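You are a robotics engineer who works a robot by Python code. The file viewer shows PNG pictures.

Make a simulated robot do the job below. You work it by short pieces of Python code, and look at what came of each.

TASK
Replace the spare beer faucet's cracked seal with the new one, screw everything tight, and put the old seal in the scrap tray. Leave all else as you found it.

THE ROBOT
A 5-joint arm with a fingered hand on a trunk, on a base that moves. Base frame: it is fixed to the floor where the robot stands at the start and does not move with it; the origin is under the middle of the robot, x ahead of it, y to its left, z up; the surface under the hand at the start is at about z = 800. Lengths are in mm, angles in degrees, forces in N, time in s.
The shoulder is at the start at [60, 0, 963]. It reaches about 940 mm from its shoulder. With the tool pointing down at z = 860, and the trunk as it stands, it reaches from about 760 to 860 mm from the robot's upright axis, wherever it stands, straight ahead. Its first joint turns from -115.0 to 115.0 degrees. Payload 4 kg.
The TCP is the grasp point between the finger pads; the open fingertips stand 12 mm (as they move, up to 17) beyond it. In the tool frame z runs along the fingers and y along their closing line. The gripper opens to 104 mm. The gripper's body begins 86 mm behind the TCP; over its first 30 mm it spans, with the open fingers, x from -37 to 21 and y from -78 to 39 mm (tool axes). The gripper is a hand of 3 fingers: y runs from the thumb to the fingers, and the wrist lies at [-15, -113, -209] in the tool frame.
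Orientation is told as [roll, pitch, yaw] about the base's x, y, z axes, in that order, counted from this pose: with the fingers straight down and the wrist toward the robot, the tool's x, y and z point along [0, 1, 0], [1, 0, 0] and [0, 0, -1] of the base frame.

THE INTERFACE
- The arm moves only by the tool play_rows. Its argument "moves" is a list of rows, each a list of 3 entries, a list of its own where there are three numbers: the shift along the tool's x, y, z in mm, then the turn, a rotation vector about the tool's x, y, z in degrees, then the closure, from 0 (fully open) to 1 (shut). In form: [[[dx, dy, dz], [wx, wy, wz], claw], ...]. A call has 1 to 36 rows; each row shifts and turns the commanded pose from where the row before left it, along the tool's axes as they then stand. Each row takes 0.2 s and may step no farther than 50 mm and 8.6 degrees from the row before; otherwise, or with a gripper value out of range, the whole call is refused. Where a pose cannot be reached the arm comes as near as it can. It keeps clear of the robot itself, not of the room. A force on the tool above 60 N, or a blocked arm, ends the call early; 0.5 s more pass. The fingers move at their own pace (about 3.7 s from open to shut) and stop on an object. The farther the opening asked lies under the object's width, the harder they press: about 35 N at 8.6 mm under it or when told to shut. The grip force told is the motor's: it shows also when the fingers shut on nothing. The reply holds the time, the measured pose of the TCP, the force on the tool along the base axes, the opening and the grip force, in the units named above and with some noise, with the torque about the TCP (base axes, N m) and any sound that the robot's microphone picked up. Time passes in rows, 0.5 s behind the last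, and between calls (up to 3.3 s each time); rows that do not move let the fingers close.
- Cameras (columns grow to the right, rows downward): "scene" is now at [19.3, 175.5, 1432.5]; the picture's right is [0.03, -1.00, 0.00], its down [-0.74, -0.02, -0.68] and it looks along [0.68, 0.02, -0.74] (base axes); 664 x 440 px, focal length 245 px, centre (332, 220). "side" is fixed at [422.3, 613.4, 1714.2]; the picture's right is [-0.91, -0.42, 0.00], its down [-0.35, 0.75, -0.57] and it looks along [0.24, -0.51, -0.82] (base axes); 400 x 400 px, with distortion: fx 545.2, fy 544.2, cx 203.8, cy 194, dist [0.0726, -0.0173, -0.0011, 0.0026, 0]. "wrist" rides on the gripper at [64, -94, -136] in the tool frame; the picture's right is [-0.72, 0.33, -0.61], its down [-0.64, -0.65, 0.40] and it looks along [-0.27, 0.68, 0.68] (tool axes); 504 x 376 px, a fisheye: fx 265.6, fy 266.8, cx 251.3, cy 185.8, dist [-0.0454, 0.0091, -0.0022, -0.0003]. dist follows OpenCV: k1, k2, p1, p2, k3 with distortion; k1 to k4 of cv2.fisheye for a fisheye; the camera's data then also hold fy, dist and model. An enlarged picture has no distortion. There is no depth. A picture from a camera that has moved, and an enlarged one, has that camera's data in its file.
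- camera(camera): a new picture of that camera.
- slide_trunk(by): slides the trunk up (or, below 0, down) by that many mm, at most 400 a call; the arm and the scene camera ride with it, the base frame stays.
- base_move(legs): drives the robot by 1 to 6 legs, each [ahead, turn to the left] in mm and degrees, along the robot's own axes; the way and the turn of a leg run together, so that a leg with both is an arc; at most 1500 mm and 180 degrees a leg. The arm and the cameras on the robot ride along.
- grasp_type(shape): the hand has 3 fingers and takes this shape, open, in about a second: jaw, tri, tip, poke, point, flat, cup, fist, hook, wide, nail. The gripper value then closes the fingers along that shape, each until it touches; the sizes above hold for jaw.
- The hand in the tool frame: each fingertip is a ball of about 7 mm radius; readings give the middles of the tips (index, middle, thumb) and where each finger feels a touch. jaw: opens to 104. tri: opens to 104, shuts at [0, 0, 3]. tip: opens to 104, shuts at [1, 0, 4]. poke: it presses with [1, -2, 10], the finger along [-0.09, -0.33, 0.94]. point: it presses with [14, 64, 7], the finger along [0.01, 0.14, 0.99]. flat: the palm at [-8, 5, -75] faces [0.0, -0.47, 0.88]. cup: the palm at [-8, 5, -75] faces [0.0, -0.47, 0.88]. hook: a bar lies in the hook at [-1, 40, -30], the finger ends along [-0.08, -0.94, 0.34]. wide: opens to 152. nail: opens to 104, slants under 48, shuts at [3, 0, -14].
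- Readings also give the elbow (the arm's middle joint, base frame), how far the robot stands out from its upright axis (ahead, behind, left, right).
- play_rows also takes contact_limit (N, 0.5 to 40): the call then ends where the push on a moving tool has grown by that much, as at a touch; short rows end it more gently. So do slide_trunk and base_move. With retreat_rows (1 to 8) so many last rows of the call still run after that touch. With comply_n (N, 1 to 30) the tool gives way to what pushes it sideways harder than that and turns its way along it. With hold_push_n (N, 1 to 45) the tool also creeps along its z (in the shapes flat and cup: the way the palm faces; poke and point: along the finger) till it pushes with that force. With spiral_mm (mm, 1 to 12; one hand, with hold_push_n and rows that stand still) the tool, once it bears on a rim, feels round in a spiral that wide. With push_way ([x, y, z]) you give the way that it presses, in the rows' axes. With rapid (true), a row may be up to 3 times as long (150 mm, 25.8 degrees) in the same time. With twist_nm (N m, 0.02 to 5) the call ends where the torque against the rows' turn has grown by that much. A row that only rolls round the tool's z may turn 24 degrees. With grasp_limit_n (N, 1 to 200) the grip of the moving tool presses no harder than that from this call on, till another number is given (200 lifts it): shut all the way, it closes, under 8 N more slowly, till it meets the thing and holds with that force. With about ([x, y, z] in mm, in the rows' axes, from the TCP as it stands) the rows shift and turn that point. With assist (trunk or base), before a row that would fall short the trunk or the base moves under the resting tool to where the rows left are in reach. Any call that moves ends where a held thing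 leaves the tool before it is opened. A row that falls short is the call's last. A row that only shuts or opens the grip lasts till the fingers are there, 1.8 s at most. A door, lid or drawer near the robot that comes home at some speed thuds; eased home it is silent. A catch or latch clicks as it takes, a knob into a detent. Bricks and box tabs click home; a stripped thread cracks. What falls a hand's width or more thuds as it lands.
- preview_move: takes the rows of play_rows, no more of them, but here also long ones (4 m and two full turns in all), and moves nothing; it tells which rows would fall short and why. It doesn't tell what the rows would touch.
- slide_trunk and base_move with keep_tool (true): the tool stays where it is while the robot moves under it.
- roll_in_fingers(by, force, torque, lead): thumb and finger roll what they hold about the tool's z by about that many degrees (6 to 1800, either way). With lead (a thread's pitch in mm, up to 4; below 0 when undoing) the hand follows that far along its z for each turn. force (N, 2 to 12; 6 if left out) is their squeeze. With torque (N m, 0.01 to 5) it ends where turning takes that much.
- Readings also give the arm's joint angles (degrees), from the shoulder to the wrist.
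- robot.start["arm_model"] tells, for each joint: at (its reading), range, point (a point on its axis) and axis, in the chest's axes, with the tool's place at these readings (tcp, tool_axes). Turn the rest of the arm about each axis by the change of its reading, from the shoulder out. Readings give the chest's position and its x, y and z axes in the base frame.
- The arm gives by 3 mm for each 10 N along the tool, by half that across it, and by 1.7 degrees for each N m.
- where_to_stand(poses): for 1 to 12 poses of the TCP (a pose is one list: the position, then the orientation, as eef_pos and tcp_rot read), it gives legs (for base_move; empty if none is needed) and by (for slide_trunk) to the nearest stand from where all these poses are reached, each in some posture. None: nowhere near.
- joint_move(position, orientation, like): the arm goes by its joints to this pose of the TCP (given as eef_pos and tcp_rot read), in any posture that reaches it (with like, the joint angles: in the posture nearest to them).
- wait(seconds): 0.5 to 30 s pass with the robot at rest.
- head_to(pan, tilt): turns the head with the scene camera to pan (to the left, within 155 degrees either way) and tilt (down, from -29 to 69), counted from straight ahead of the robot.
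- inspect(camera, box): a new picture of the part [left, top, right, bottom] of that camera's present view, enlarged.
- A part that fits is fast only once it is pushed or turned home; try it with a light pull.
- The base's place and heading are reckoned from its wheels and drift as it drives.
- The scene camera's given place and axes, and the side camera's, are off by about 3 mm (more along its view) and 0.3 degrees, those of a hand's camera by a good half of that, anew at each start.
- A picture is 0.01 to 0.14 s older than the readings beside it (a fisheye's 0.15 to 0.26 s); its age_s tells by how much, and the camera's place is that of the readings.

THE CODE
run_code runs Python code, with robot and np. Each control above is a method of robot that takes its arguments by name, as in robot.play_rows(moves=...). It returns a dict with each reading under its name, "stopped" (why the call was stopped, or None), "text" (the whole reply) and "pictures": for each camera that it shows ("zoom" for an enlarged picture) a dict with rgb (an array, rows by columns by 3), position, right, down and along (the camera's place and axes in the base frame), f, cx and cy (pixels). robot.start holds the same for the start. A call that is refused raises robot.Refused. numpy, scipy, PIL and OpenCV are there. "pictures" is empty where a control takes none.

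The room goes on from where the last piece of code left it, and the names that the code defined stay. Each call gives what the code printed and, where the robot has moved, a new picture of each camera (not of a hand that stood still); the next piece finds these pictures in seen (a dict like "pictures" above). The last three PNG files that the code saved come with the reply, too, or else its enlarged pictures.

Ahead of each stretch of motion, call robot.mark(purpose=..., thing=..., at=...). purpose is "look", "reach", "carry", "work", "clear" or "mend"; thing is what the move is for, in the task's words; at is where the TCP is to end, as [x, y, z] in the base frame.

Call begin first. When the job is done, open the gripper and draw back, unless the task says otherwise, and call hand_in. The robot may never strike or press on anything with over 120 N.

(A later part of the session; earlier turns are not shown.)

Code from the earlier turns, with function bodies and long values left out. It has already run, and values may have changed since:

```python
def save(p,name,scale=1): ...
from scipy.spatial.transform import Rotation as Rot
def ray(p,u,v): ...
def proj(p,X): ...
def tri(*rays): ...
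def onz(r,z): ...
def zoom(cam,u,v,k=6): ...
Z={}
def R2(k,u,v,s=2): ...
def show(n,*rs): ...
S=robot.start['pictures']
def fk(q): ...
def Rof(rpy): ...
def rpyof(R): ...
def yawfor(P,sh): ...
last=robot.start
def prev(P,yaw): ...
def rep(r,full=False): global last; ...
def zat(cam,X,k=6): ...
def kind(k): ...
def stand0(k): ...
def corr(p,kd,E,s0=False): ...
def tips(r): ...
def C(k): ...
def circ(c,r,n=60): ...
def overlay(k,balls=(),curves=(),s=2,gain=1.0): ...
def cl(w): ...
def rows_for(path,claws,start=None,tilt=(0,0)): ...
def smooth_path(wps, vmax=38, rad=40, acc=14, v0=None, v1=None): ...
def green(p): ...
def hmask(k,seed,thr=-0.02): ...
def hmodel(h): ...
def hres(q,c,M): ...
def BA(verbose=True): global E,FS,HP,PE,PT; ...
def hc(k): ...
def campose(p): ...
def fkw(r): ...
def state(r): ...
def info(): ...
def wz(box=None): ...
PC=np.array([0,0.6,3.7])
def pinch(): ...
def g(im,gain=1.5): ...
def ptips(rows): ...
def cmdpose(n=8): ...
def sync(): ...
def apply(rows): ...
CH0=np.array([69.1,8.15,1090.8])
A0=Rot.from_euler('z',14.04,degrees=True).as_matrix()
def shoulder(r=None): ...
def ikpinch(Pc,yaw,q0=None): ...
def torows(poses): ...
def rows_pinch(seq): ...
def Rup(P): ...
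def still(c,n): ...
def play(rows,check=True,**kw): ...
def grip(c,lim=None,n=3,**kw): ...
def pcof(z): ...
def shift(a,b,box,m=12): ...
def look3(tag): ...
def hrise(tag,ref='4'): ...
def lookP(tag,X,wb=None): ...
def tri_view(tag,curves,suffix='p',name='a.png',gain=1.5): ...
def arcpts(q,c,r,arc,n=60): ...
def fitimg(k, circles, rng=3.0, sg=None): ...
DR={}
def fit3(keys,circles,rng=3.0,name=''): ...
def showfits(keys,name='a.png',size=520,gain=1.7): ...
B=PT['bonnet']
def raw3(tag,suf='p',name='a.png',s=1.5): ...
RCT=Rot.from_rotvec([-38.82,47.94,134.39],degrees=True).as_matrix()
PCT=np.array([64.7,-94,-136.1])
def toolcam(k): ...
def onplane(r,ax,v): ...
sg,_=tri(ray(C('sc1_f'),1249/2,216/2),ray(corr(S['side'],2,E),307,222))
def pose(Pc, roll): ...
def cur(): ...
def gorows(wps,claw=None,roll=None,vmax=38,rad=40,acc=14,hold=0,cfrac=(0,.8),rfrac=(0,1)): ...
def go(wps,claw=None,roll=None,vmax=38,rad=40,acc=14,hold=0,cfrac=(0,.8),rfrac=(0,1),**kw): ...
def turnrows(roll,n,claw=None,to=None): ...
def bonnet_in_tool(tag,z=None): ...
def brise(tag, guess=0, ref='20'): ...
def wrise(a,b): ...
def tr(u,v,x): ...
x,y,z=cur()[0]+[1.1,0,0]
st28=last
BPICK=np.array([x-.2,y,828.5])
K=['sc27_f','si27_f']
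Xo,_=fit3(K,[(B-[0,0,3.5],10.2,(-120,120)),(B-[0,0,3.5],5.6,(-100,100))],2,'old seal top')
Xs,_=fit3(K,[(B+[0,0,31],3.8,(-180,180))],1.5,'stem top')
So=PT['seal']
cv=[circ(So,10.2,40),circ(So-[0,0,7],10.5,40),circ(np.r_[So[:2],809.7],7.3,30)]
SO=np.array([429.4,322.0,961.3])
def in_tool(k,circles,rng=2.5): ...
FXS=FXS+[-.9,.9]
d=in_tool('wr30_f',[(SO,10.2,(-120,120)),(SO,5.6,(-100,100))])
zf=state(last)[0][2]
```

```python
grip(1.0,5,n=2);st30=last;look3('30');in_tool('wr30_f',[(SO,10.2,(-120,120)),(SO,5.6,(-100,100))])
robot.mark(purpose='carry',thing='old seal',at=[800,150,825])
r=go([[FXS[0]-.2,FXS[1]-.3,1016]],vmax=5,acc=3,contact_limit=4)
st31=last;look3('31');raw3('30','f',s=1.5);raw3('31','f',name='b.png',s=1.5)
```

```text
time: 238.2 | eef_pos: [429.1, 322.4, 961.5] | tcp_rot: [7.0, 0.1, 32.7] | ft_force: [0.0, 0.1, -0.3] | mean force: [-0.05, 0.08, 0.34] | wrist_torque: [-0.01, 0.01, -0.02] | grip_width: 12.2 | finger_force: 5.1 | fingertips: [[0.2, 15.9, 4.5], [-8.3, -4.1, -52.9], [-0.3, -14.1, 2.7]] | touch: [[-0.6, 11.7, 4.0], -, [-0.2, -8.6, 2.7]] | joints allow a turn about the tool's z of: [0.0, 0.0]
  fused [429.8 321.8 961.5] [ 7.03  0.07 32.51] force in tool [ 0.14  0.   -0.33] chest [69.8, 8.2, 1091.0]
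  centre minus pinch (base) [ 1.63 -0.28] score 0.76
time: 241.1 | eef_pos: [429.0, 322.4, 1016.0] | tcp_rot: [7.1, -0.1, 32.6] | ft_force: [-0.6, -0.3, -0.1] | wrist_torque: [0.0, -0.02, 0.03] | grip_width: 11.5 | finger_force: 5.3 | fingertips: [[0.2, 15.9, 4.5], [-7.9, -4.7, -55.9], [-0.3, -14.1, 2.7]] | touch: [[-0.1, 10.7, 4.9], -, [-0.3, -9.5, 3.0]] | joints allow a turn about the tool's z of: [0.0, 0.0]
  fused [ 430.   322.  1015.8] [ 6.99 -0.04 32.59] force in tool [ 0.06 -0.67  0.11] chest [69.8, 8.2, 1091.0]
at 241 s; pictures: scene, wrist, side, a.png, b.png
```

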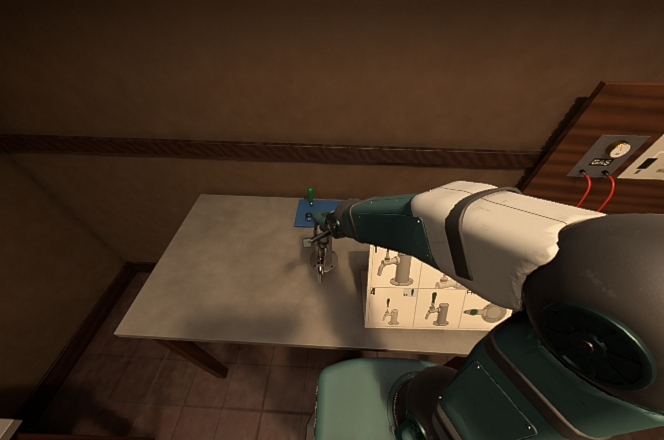

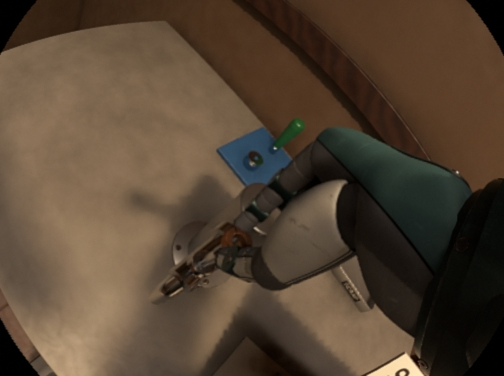

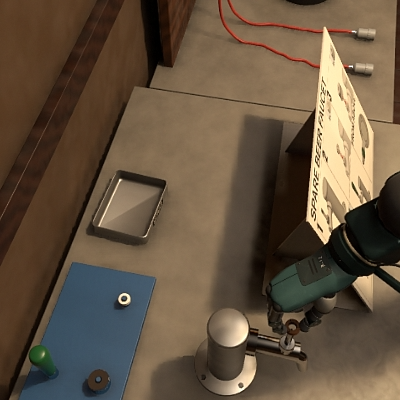

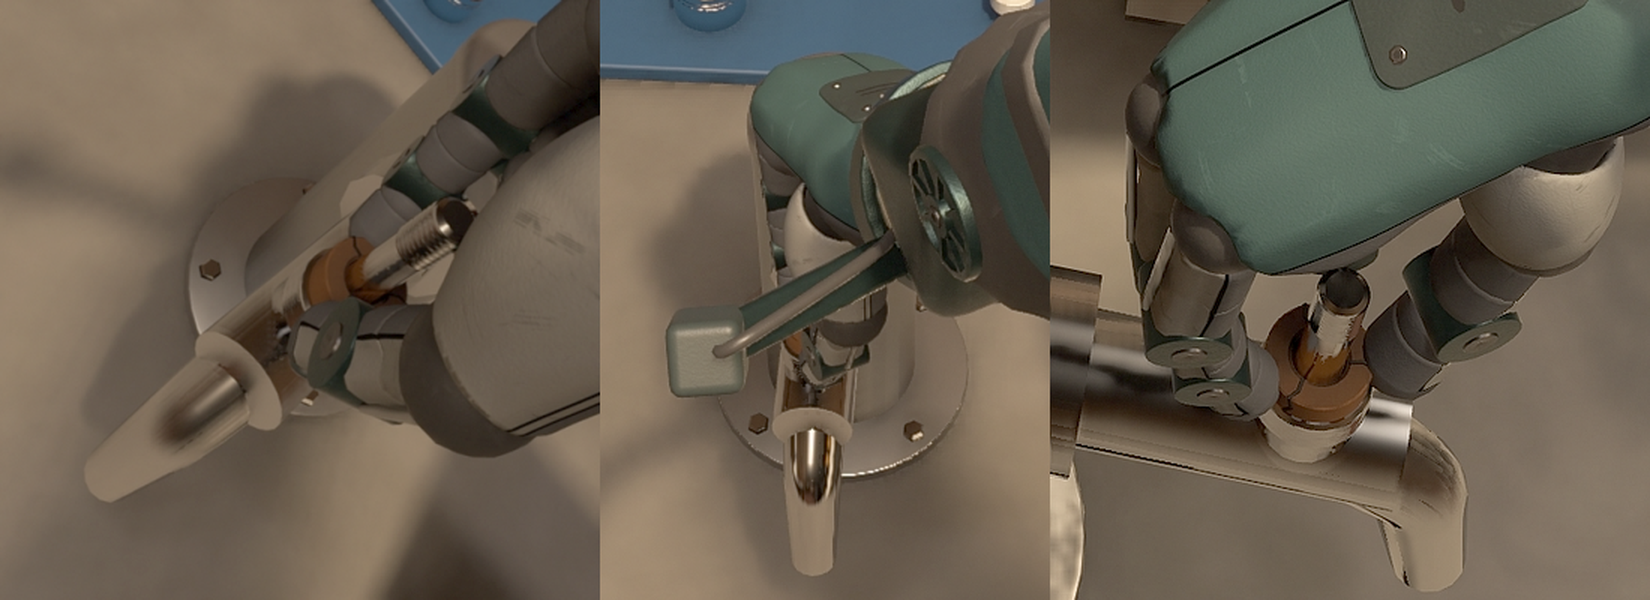

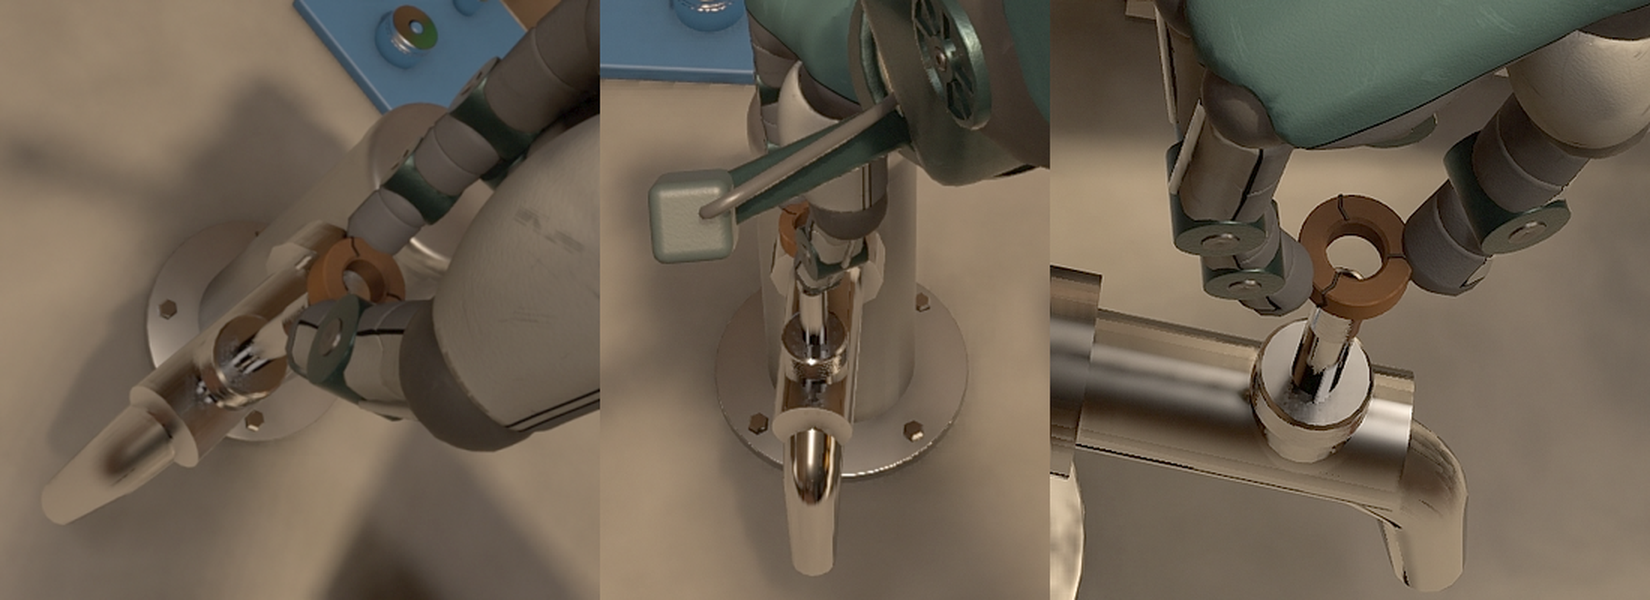

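```python
Z['sc31_t']=zoom('scene',392,215,6)
save(g(Z['sc31_t']['rgb']),'a.png',1.5)
X,e=tri(ray(C('sc1_m'),1128/2,522/2),ray(C('si_t'),522/2,627/2));print('rim corner',X,e)
cs=np.array([onz(ray(C('si_t'),u/2,v/2),X[2]) for u,v in[(303,98),(690,184),(522,627),(105,532)]]);print(cs.round(),cs.mean(0))
sg2,e=tri(ray(corr(S['scene'],0,E,True),487.5,163),ray(corr(S['side'],2,E),325,26));print('sign right',sg2,e)
def segd(a,b,c,d):
    A=np.linspace(a,b,60)[:,None];Bq=np.linspace(c,d,60)[None];return np.linalg.norm(A-Bq,axis=2).min()
def clear(P,roll):
    p,R=pose(P,roll);_,_,q=ikpinch(p+R@PC,rpyof(R)[2]);_,_,J=fk(q);J=[CH0+A0@j for j in J]
    cam=p+R@[70,-110,-152];tw=(np.array([512,341,800.]),np.array([512,341,965.]))
    return dict(fore=segd(J[3],J[5],sg,sg2),upper=segd(J[1],J[3],sg,sg2),hand=segd(J[5],p,sg,sg2),cam_tower=segd(cam,cam,*tw),hand_tower=segd(J[5],p+R@[0,-10,-90],*tw),q4=q[3])
TR=np.array([799,145,819.])
wps=[[500,365,1035],[680,350,1000],[TR[0],TR[1],900],TR]
for P in smooth_path([cur()[0]]+wps,36,[40,90,45],9)[::2]: print(P.round(),{k:round(v) for k,v in clear(P,7).items()})
for P in (TR,[713.5,320.3,830]): print(P,{k:round(v) for k,v in clear(P,7).items()})
print('was at nut peg',{k:round(v) for k,v in clear(BPICK,4).items()})
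```

```text
rim corner [738.46357448 196.69385796 832.29369913] [0.7600261904156506, 0.7600261904154649]
[[863.  83. 832.]
 [762.  66. 832.]
 [739. 196. 832.]
 [841. 215. 832.]] [801.29244901 139.77067081 832.29369913]
sign right [ 569.01392837 -217.4839309  1065.9718001 ] [0.3309918221923991, 0.3309918221923801]
[ 433.  325. 1017.] {'fore': 192, 'upper': 368, 'hand': 117, 'cam_tower': 292, 'hand_tower': 166, 'q4': 134}
[ 463.  343. 1025.] {'fore': 190, 'upper': 367, 'hand': 125, 'cam_tower': 277, 'hand_tower': 159, 'q4': 128}
[ 523.  362. 1030.] {'fore': 189, 'upper': 361, 'hand': 144, 'cam_tower': 250, 'hand_tower': 154, 'q4': 117}
[ 590.  358. 1018.] {'fore': 183, 'upper': 346, 'hand': 158, 'cam_tower': 217, 'hand_tower': 160, 'q4': 107}
[ 653.  342. 1001.] {'fore': 184, 'upper': 325, 'hand': 178, 'cam_tower': 197, 'hand_tower': 185, 'q4': 98}
[704. 303. 978.] {'fore': 177, 'upper': 305, 'hand': 188, 'cam_tower': 188, 'hand_tower': 217, 'q4': 93}
[738. 251. 952.] {'fore': 165, 'upper': 289, 'hand': 189, 'cam_tower': 191, 'hand_tower': 248, 'q4': 92}
[769. 197. 925.] {'fore': 153, 'upper': 271, 'hand': 191, 'cam_tower': 213, 'hand_tower': 285, 'q4': 89}
[796. 151. 886.] {'fore': 133, 'upper': 244, 'hand': 194, 'cam_tower': 237, 'hand_tower': 313, 'q4': 85}
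[799. 145. 836.] {'fore': 107, 'upper': 215, 'hand': 195, 'cam_tower': 231, 'hand_tower': 302, 'q4': 84}
[799. 145. 819.] {'fore': 98, 'upper': 205, 'hand': 198, 'cam_tower': 229, 'hand_tower': 298, 'q4': 83}
[799. 145. 819.] {'fore': 98, 'upper': 205, 'hand': 198, 'cam_tower': 229, 'hand_tower': 298, 'q4': 83}
[713.5, 320.3, 830] {'fore': 93, 'upper': 230, 'hand': 167, 'cam_tower': 85, 'hand_tower': 153, 'q4': 91}
was at nut peg {'fore': 125, 'upper': 204, 'hand': 231, 'cam_tower': 121, 'hand_tower': 119, 'q4': 76}
at 241 s; pictures: a.png
```

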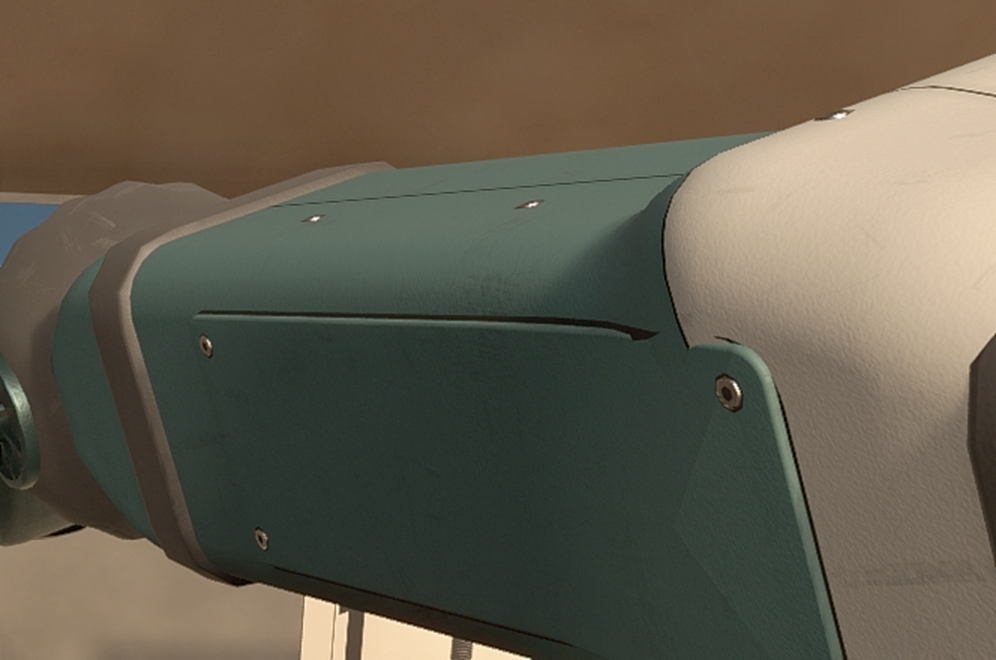

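```python
TR=np.array([801,145,821.])
robot.mark(purpose='carry',thing='old seal',at=TR.tolist())
go([[500,360,1035],[680,340,1000],[TR[0],TR[1],900],TR],vmax=36,acc=9,rad=[40,90,45])
if not last['stopped'] and np.linalg.norm(last['ft_force'])<3:
    robot.mark(purpose='clear',thing='old seal',at=[TR[0],TR[1],880])
    grip(cl(32),n=1)
lookP('32',TR-[0,0,10],[175,205,275,290]);raw3('32')
```

```text
time: 245.6 | eef_pos: [800.9, 144.1, 820.2] | tcp_rot: [6.9, -0.1, -0.8] | ft_force: [1.3, 0.5, -0.5] | wrist_torque: [0.03, 0.0, 0.0] | grip_width: 13.3 | finger_force: 4.6 | fingertips: [[-0.3, 15.4, 3.8], [-8.5, -3.1, -57.0], [1.1, -14.8, 3.1]] | touch: [[0.8, 10.0, 3.4], -, [0.5, -10.4, 2.2]] | joints allow a turn about the tool's z of: [0.0, 0.0]
  fused [801.7 144.7 820.9] [ 6.99 -0.04 -0.71] force in tool [0.45 1.29 0.56] chest [69.8, 8.2, 1091.0]
time: 246.9 | eef_pos: [800.9, 144.1, 820.0] | tcp_rot: [7.0, -0.1, -0.7] | ft_force: [-0.8, -0.3, 0.1] | mean force: [0.08, -0.06, -0.18] | wrist_torque: [0.0, 0.01, -0.04] | grip_width: 32.8 | finger_force: 0.0 | fingertips: [[0.2, 23.1, 4.4], [-8.1, -3.3, -47.7], [0.1, -23.8, 2.6]] | joints allow a turn about the tool's z of: [0.0, 0.0]
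  fused [801.4 144.6 819.9] [ 6.97  0.06 -0.71] force in tool [-0.08  0.08  0.17] chest [69.9, 8.2, 1091.0]
at 247 s; pictures: scene, wrist, side, a.png
```

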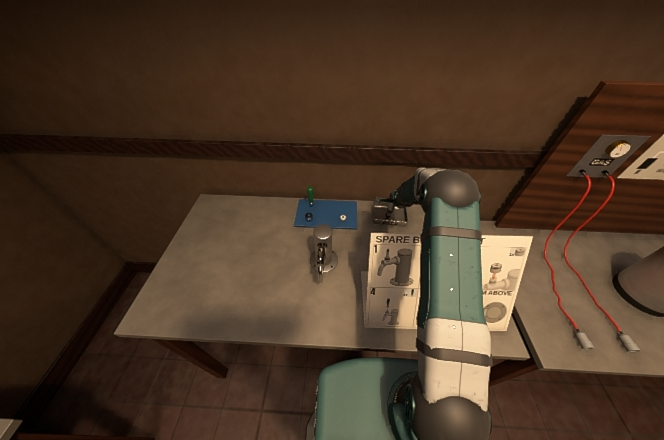

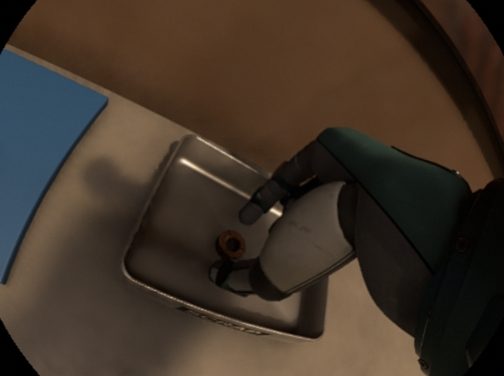

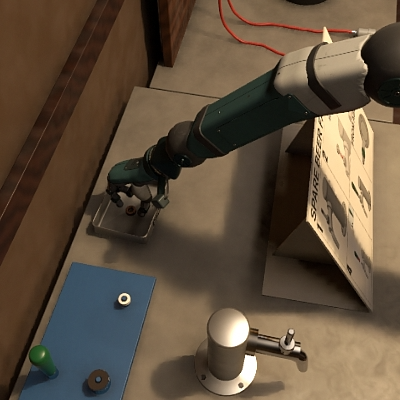

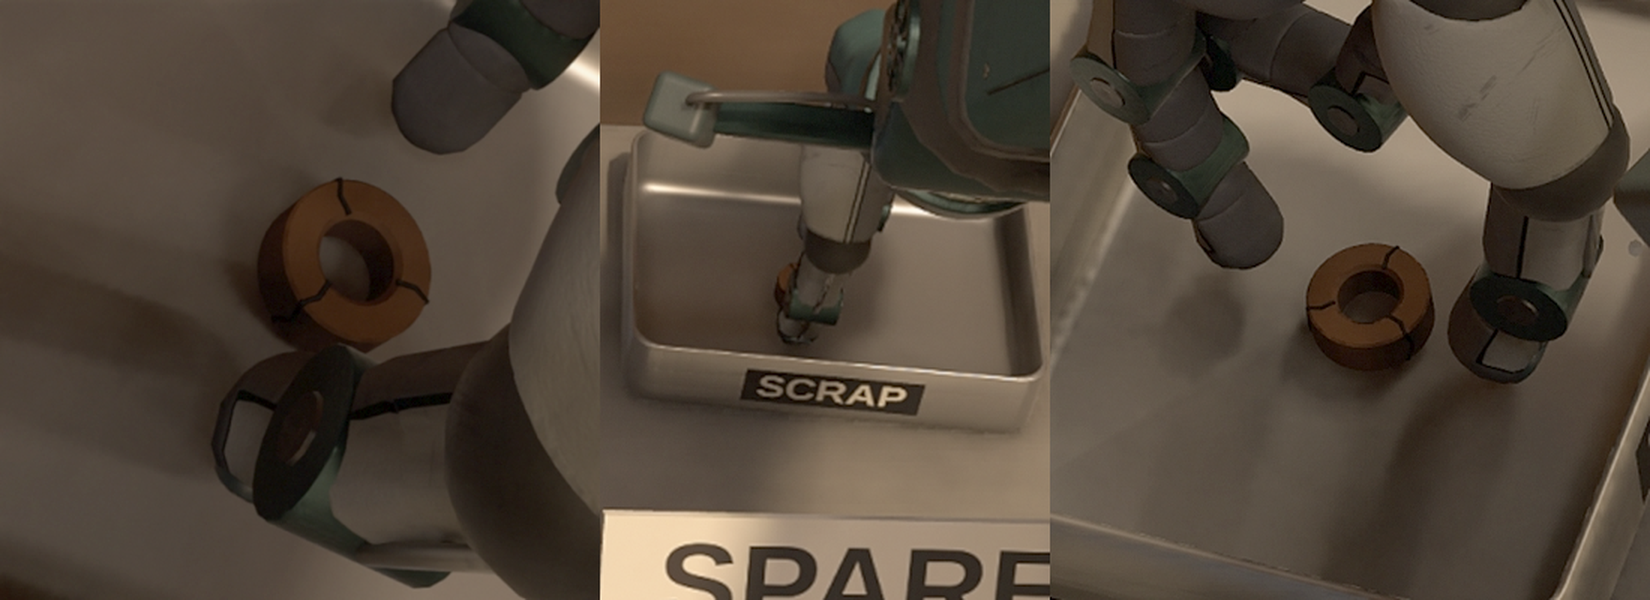

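```python
SN=np.array([713.8,320.4,831.3])
robot.mark(purpose='reach',thing='new seal',at=[SN[0],SN[1],832])
go([[TR[0],TR[1],882],[SN[0],SN[1],892],[SN[0],SN[1],846]],vmax=36,acc=10,rad=[32,32],hold=1)
st33=last;lookP('33',SN,[175,205,275,290])
sc_=[(SN,10.2,(-180,180)),(SN,5.6,(-100,100))]
d=in_tool('wr33_p',sc_)
def armray(k,st,circles,rng=2.5):
    global last
    _,u,U,s=fitimg(k,circles,rng);p,R=state(st);DR[k]=[U]
    q=dict(Z[k]);R_rep=np.array([q['right'],q['down'],q['along']]).T
    Rr=(R@RCT).T@R_rep;rv=Rot.from_matrix(Rr).as_rotvec(degrees=True)
    if np.linalg.norm(rv)<1: Rr=np.eye(3)
    Rc=R@RCT@Rot.from_rotvec(E[9:12],degrees=True).as_matrix()@Rr
    q.update(position=p+R@(PCT+RCT@E[6:9]),right=Rc[:,0],down=Rc[:,1],along=Rc[:,2]);return ray(q,*u)
print(tri(armray('wr33_p',st33,sc_),armray('wr28_s',st28,sc_)))
pin=SN+[0,0,4.2];print('pin');in_tool('wr33_p',[(pin,3.3,(-180,180))],2);armray('wr33_p',st33,sc_)
showfits(['wr33_p','wr28_s'],'b.png',400);raw3('33')
```

```text
time: 249.7 | eef_pos: [714.4, 318.7, 846.9] | tcp_rot: [6.8, -0.1, 16.0] | ft_force: [0.7, -0.1, 0.7] | wrist_torque: [0.03, 0.0, 0.01] | grip_width: 32.8 | finger_force: 0.0 | fingertips: [[0.1, 23.8, 4.7], [-8.6, -4.6, -47.6], [0.1, -23.8, 2.6]] | joints allow a turn about the tool's z of: [0.0, 0.0]
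  fused [715.4 318.8 846.7] [ 6.82 -0.16 15.93] force in tool [-0.2   0.65 -0.73] chest [70.0, 8.3, 1091.0]
  centre minus pinch (base) [-2.11  1.53] score 1.08
(array([713.45266663, 320.9750888 , 832.72457173]), [0.5886657608033378, 0.5886657608030526])
pin
  centre minus pinch (base) [-1.73  1.43] score 0.72
at 250 s; pictures: scene, wrist, side, b.png, a.png
```

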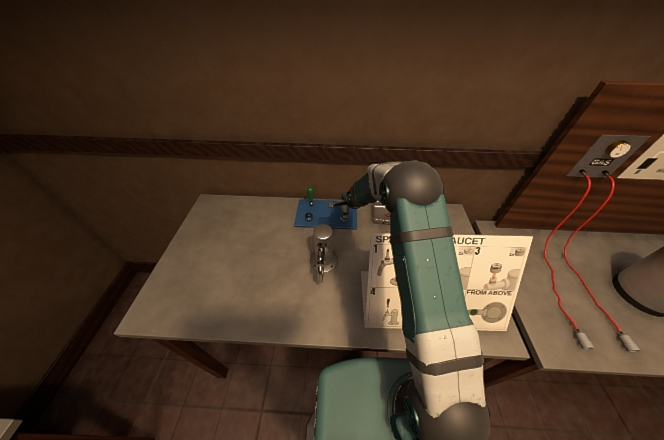

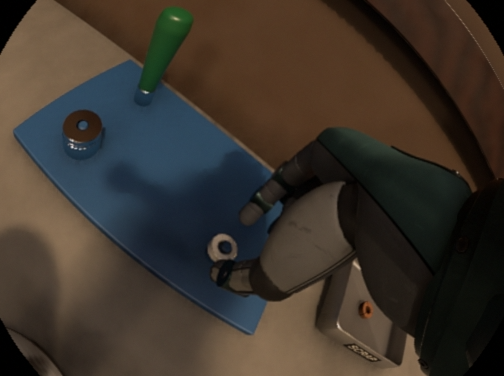

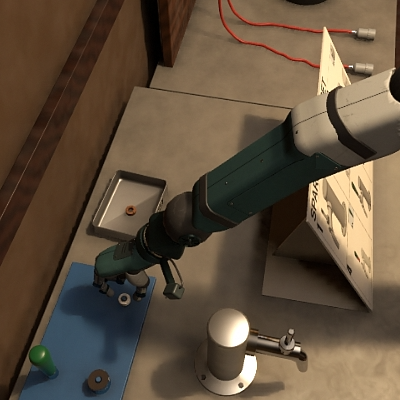

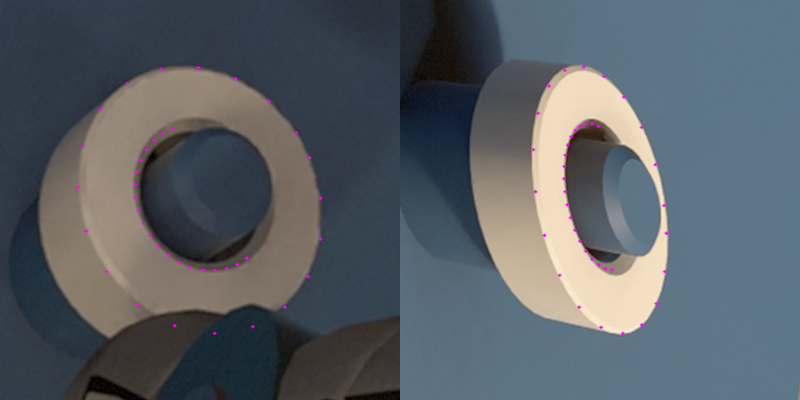

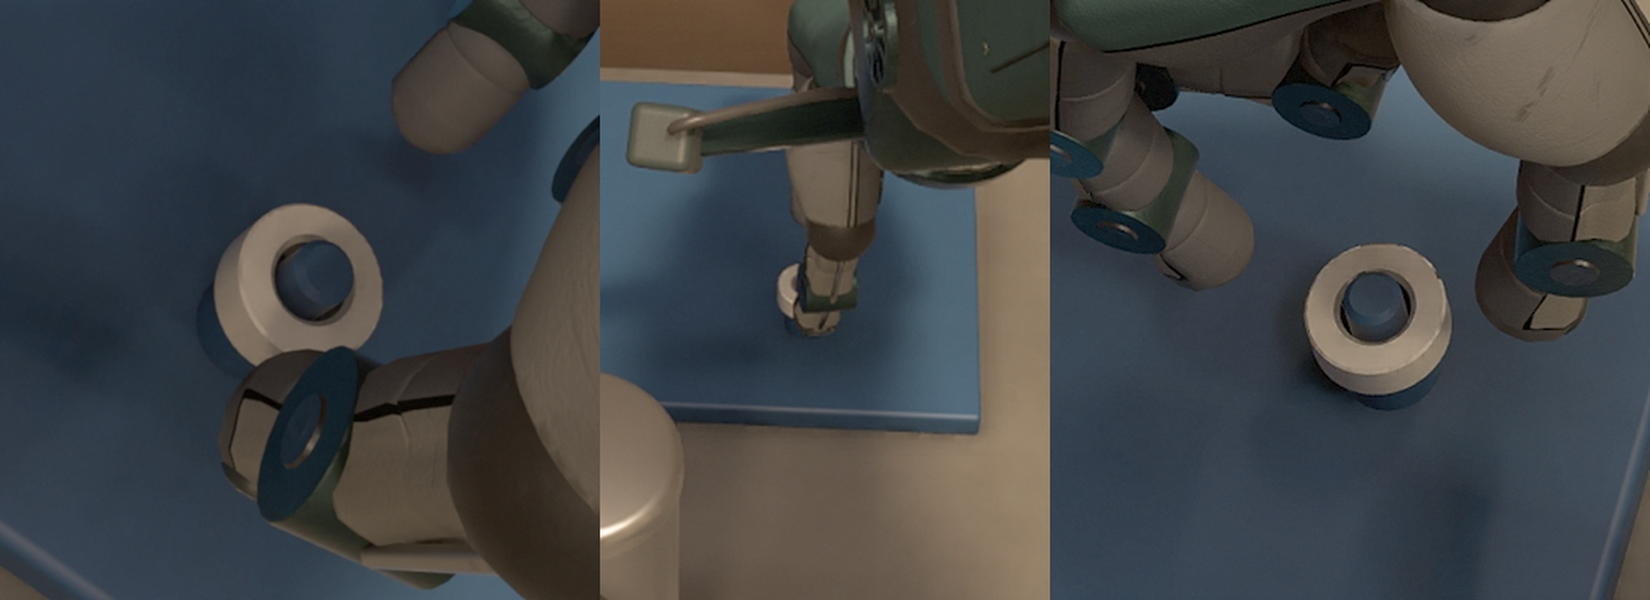

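```python
SN[2]=832.2;P=cur()[0]+[-2.6,1.2,-14.3]
robot.mark(purpose='reach',thing='new seal',at=P.tolist())
go([P],vmax=6,acc=5,hold=1)
sc_=[(SN,10.2,(-180,180)),(SN,5.6,(-100,100))]
Z['wr34_p']=wz([175,205,275,290]);d=in_tool('wr34_p',sc_);dt=state(last)[1].T@np.r_[d,0];print(dt)
if abs(dt[0])<0.8 and abs(dt[1])<1.2 and abs(state(last)[0][2]-832.3)<1.1:
    grip(1.0,5,n=2);st34=last;lookP('34',SN,[175,205,275,290]);in_tool('wr34_p',sc_);raw3('34')
```

```text
time: 250.9 | eef_pos: [712.3, 320.4, 832.5] | tcp_rot: [6.9, -0.1, 16.1] | ft_force: [0.6, 0.5, 0.7] | wrist_torque: [0.0, 0.0, 0.0] | grip_width: 32.8 | finger_force: 0.1 | fingertips: [[0.1, 23.8, 4.7], [-8.6, -4.6, -47.6], [0.1, -23.8, 2.6]] | joints allow a turn about the tool's z of: [0.0, 0.0]
  fused [712.7 320.2 832.2] [ 6.93 -0.05 15.97] force in tool [ 0.4   0.71 -0.66] chest [69.8, 8.3, 1091.0]
  centre minus pinch (base) [ 1.07 -0.38] score 1.15
[-0.65713298  0.92729017 -0.07905371]
time: 252.6 | eef_pos: [712.2, 320.6, 832.3] | tcp_rot: [6.9, -0.1, 16.1] | ft_force: [0.3, 0.3, 0.9] | mean force: [-0.03, 0.05, 0.08] | wrist_torque: [-0.01, -0.01, -0.01] | grip_width: 15.1 | finger_force: 4.1 | fingertips: [[0.5, 16.3, 4.4], [-8.7, -3.4, -52.7], [0.5, -13.3, 3.1]] | touch: [[-0.9, 10.3, 3.9], -, [-1.8, -8.8, 3.5]] | joints allow a turn about the tool's z of: [0.0, 0.0]
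  fused [713.  320.4 832.2] [ 6.94 -0.14 15.97] force in tool [ 0.07 -0.01 -0.07] chest [69.9, 8.3, 1091.0]
  centre minus pinch (base) [ 1.49 -1.39] score 0.8
at 253 s; pictures: scene, wrist, side, a.png
```

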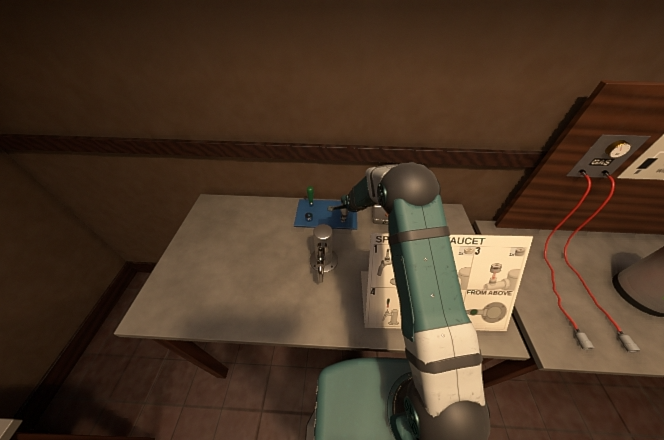

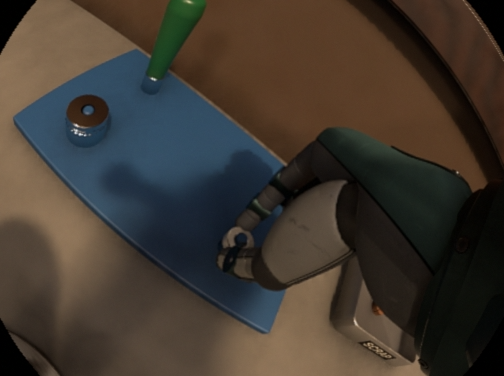

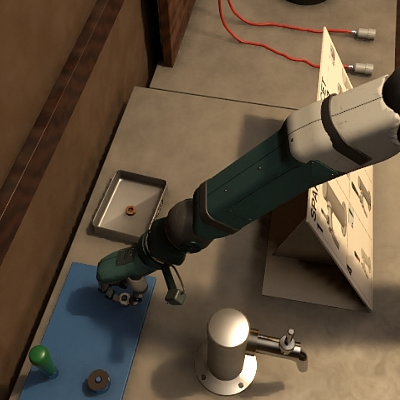

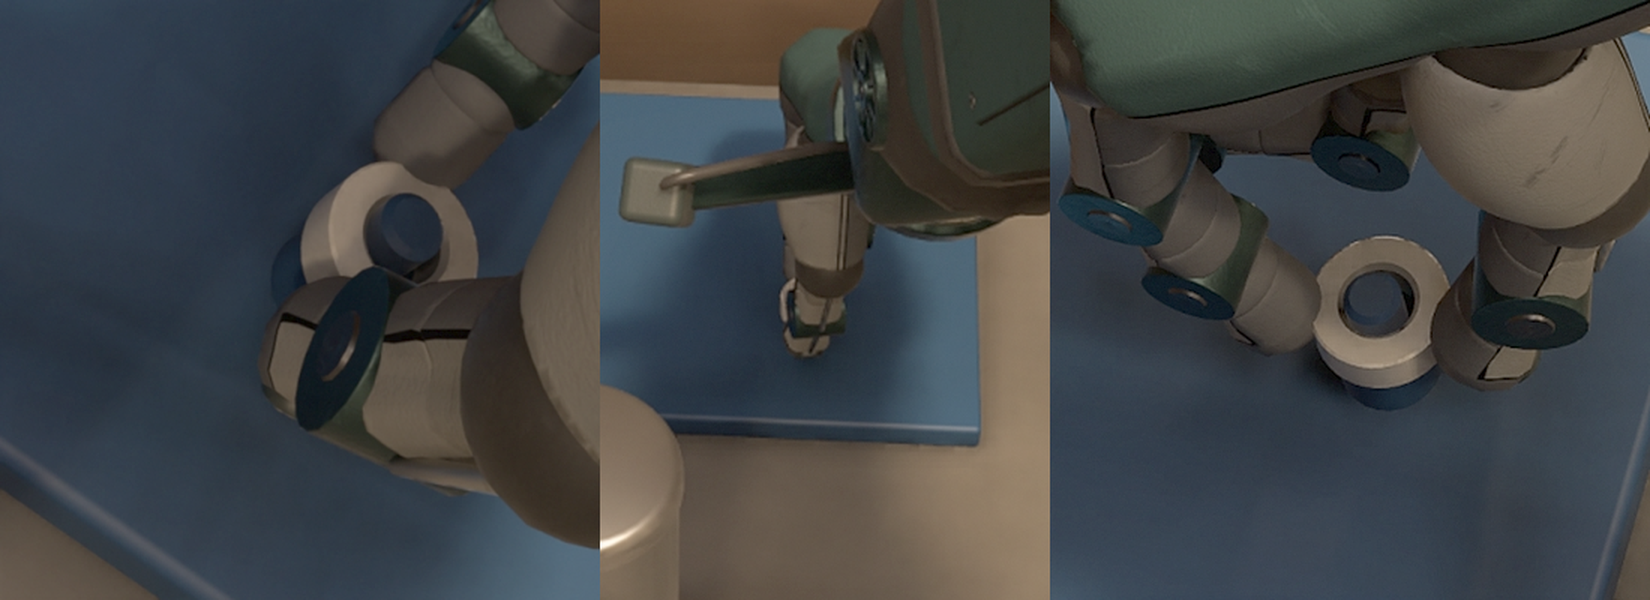

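```python
P=cur()[0]
robot.mark(purpose='carry',thing='new seal',at=[*FXS,963])
r=go([P+[0,0,16]],vmax=5,acc=4,contact_limit=4)
if not r['stopped']:
    go([[P[0],P[1],965],[620,335,1036],[FXS[0],FXS[1],1040],[FXS[0],FXS[1],1009]],vmax=34,acc=9,rad=[55,55,22],hold=2)
st35=last;look3('35');lookP('35',[429.4,322,1000],[175,205,275,290]);raw3('35',s=1.7)
```

```text
time: 253.9 | eef_pos: [713.0, 320.9, 846.9] | tcp_rot: [6.9, -0.1, 16.1] | ft_force: [-0.1, 0.6, -0.2] | wrist_torque: [0.01, 0.01, -0.02] | grip_width: 14.9 | finger_force: 4.0 | fingertips: [[0.5, 16.3, 4.4], [-8.9, -3.0, -55.5], [-0.3, -15.1, 2.6]] | touch: [[-0.8, 10.5, 4.7], -, [-2.6, -8.9, 3.5]] | joints allow a turn about the tool's z of: [0.0, 0.0]
  fused [713.2 320.4 847.1] [ 6.93 -0.05 15.97] force in tool [0.58 0.07 0.27] chest [69.7, 8.2, 1091.0]
time: 257.8 | eef_pos: [429.9, 321.7, 1010.6] | tcp_rot: [6.9, 0.1, 32.6] | ft_force: [0.5, -0.6, -0.8] | mean force: [0.24, 0.28, -0.27] | wrist_torque: [0.01, -0.04, 0.04] | grip_width: 17.3 | finger_force: 5.0 | fingertips: [[1.0, 15.8, 3.7], [-9.0, -1.6, -56.1], [0.5, -14.4, 3.7]] | touch: [[-1.0, 10.2, 2.7], -, [-1.8, -8.4, 3.6]] | joints allow a turn about the tool's z of: [0.0, 0.0]
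  fused [ 430.5  320.5 1009.4] [ 6.83  0.14 32.55] force in tool [0.07 0.35 0.28] chest [69.9, 8.3, 1091.0]
at 258 s; pictures: scene, wrist, side, a.png
```

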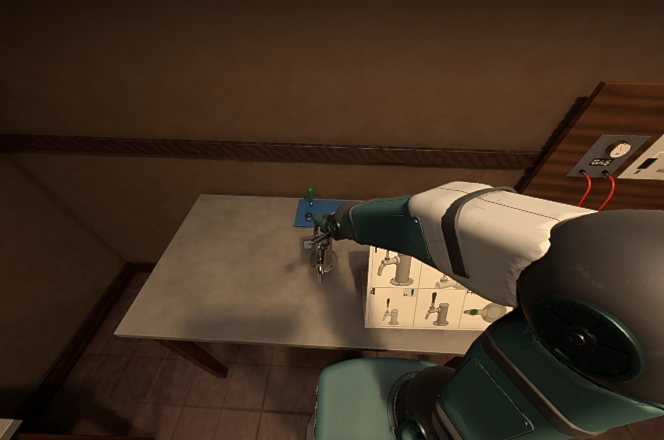

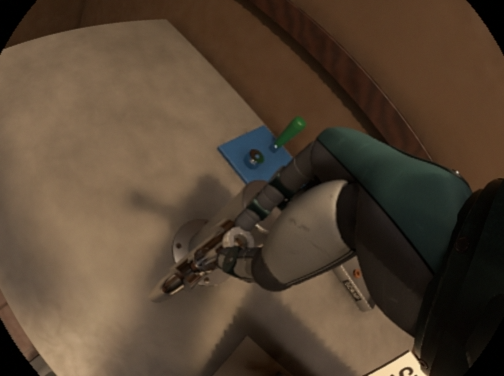

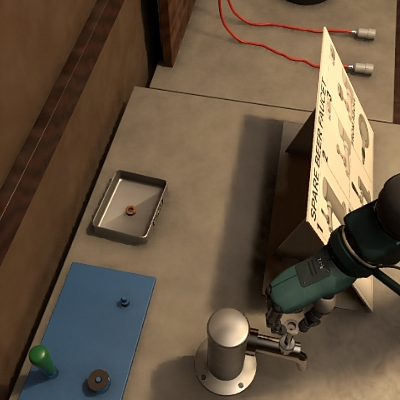

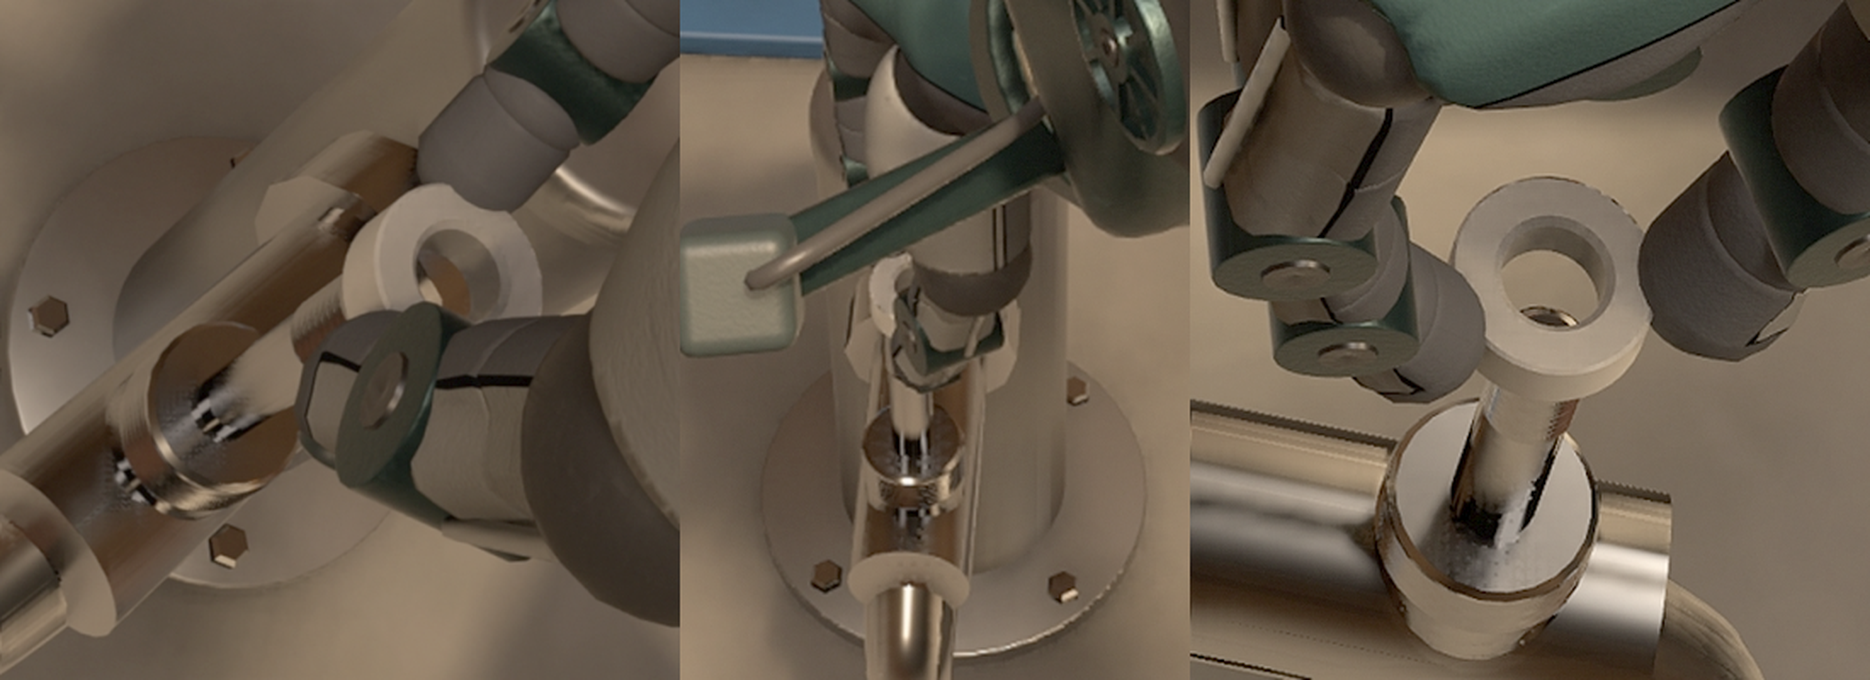

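```python
NK=np.array([429.4,322,953.8])
for rr in(10.2,10.4,10.6,10.8,11): print(rr,[round(fitimg(k,[(NK,rr,(-140,140))],2)[3],3) for k in('wr35_p','sc35_p','si35_p')])
STEM_SI=fitimg('si27_f',[(np.array([429.5,321.8,996.6]),3.55,(-180,180))],1.5)
def offs(pairs):
    # pairs of (ray to the held part's centre, ray to a point on the stem's axis): horizontal offset of the part
    A=[];b=[]
    for (o1,d1),(o2,d2) in pairs:
        h=d2[:2]/np.linalg.norm(d2[:2]);n=np.array([-h[1],h[0]]);D=(np.array([429.4,322])-o2[:2])@h
        A.append(n);b.append(D*(d1[:2]@n)/(d1[:2]@h))
    x=np.linalg.lstsq(np.array(A),np.array(b),rcond=None)[0];print('  across',np.round(b,2),'offset',x.round(2));return x
T=np.array([430.5,321,1010.]);sc_=[(T,10.1,(-180,180)),(T,5.8,(-180,180))]
X,rs=fit3(['wr35_p','si35_p'],sc_,3,'seal');Xk,rk=fit3(['wr35_p','si35_p'],[(NK,10.5,(-140,140))],2,'neck')
o1=offs(zip(rs,rk));o2=offs([(rs[0],rk[0]),(rs[1],STEM_SI[0])])
DR['si27_f']=[STEM_SI[2]];showfits(['wr35_p','si35_p','si27_f'],size=600)
```

```text
10.2 [np.float64(0.902), np.float64(1.202), np.float64(1.725)]
10.4 [np.float64(0.986), np.float64(1.243), np.float64(1.355)]
10.6 [np.float64(1.057), np.float64(1.268), np.float64(1.292)]
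10.8 [np.float64(1.106), np.float64(1.27), np.float64(1.338)]
11 [np.float64(1.201), np.float64(1.2), np.float64(1.341)]
seal [ 431.19  319.39 1009.  ] [0.01 0.01]
neck [429.81 321.57 952.12] [0.34 0.34]
  across [-2.56  1.09] offset [ 1.16 -2.45]
  across [-2.56  1.46] offset [ 1.52 -2.4 ]
at 258 s; pictures: a.png
```

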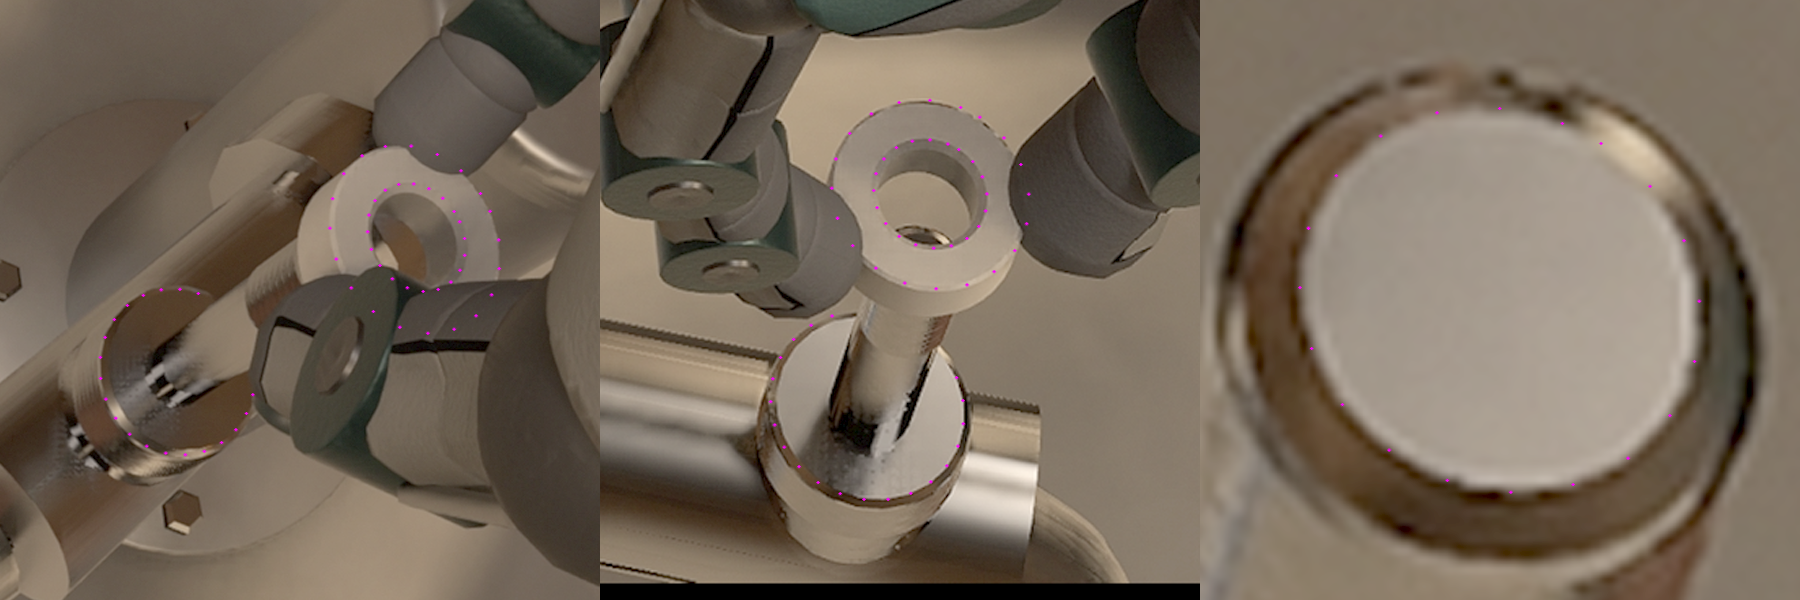

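```python
P=cur()[0]+[-1.45,2.45,-3]
robot.mark(purpose='carry',thing='new seal',at=[P[0],P[1],962])
go([P],vmax=3,acc=3,hold=1)
lookP('36',[429.4,322,1000],[175,205,275,290])
T=np.array([429.6,322,1006.]);sc_=[(T,10.1,(-180,180)),(T,5.8,(-180,180))]
X,rs=fit3(['wr36_p','si36_p'],sc_,2,'seal');Xk,rk=fit3(['wr36_p','si36_p'],[(NK,10.9,(-140,140))],2,'neck')
o=offs([(rs[0],rk[0]),(rs[1],STEM_SI[0])]);showfits(['wr36_p','si36_p'],'b.png',size=500)
if np.linalg.norm(o)<0.9:
    P=cur()[0]+np.r_[-.8*o,-1.5]
    r=go([P,[P[0],P[1],962.0]],vmax=3.5,acc=1.5,rad=1,contact_limit=2.5)
    look3('37');raw3('37','f',s=1.6)
```

```text
time: 258.9 | eef_pos: [428.2, 325.7, 1005.8] | tcp_rot: [6.8, 0.0, 33.0] | ft_force: [0.9, -0.4, -0.5] | wrist_torque: [-0.01, -0.01, 0.02] | grip_width: 17.3 | finger_force: 5.5 | fingertips: [[1.0, 15.8, 3.7], [-9.0, -1.6, -56.1], [0.5, -14.4, 3.7]] | touch: [[-0.9, 11.6, 3.1], -, [-1.7, -8.1, 3.0]] | joints allow a turn about the tool's z of: [0.0, 0.0]
  fused [ 429.2  324.5 1005.3] [ 6.83  0.15 33.05] force in tool [-0.88  0.54  0.4 ] chest [69.9, 8.3, 1091.0]
seal [ 430.24  323.19 1006.75] [0.15 0.15]
neck [429.44 323.26 955.28] [0.28 0.28]
  across [-0.48  0.55] offset [ 0.56 -0.43]
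time: 260.5 | eef_pos: [426.9, 323.9, 997.4] | tcp_rot: [6.9, 0.1, 33.1] | ft_force: [-0.2, -1.5, -0.1] | wrist_torque: [-0.02, -0.03, -0.01] | grip_width: 17.9 | finger_force: 5.1 | fingertips: [[1.3, 15.2, 3.2], [-9.0, -1.6, -56.1], [0.5, -14.4, 3.7]] | touch: [[-0.8, 11.4, 3.5], -, [0.0, -8.8, 2.3]] | joints allow a turn about the tool's z of: [0.0, 0.0] | stopped in row 6: the force on the tool changed by as much as was asked; the commanded pose now lies on the row's line, as far along as the tool got
  fused [428.2 324.  996.7] [ 6.9   0.16 33.06] force in tool [-1.15 -0.99 -0.04] chest [70.0, 8.2, 1091.0]
  cmd [428.17 324.53 997.47] [ 7.   -0.05 33.15]
at 261 s; pictures: scene, wrist, side, b.png, a.png
```

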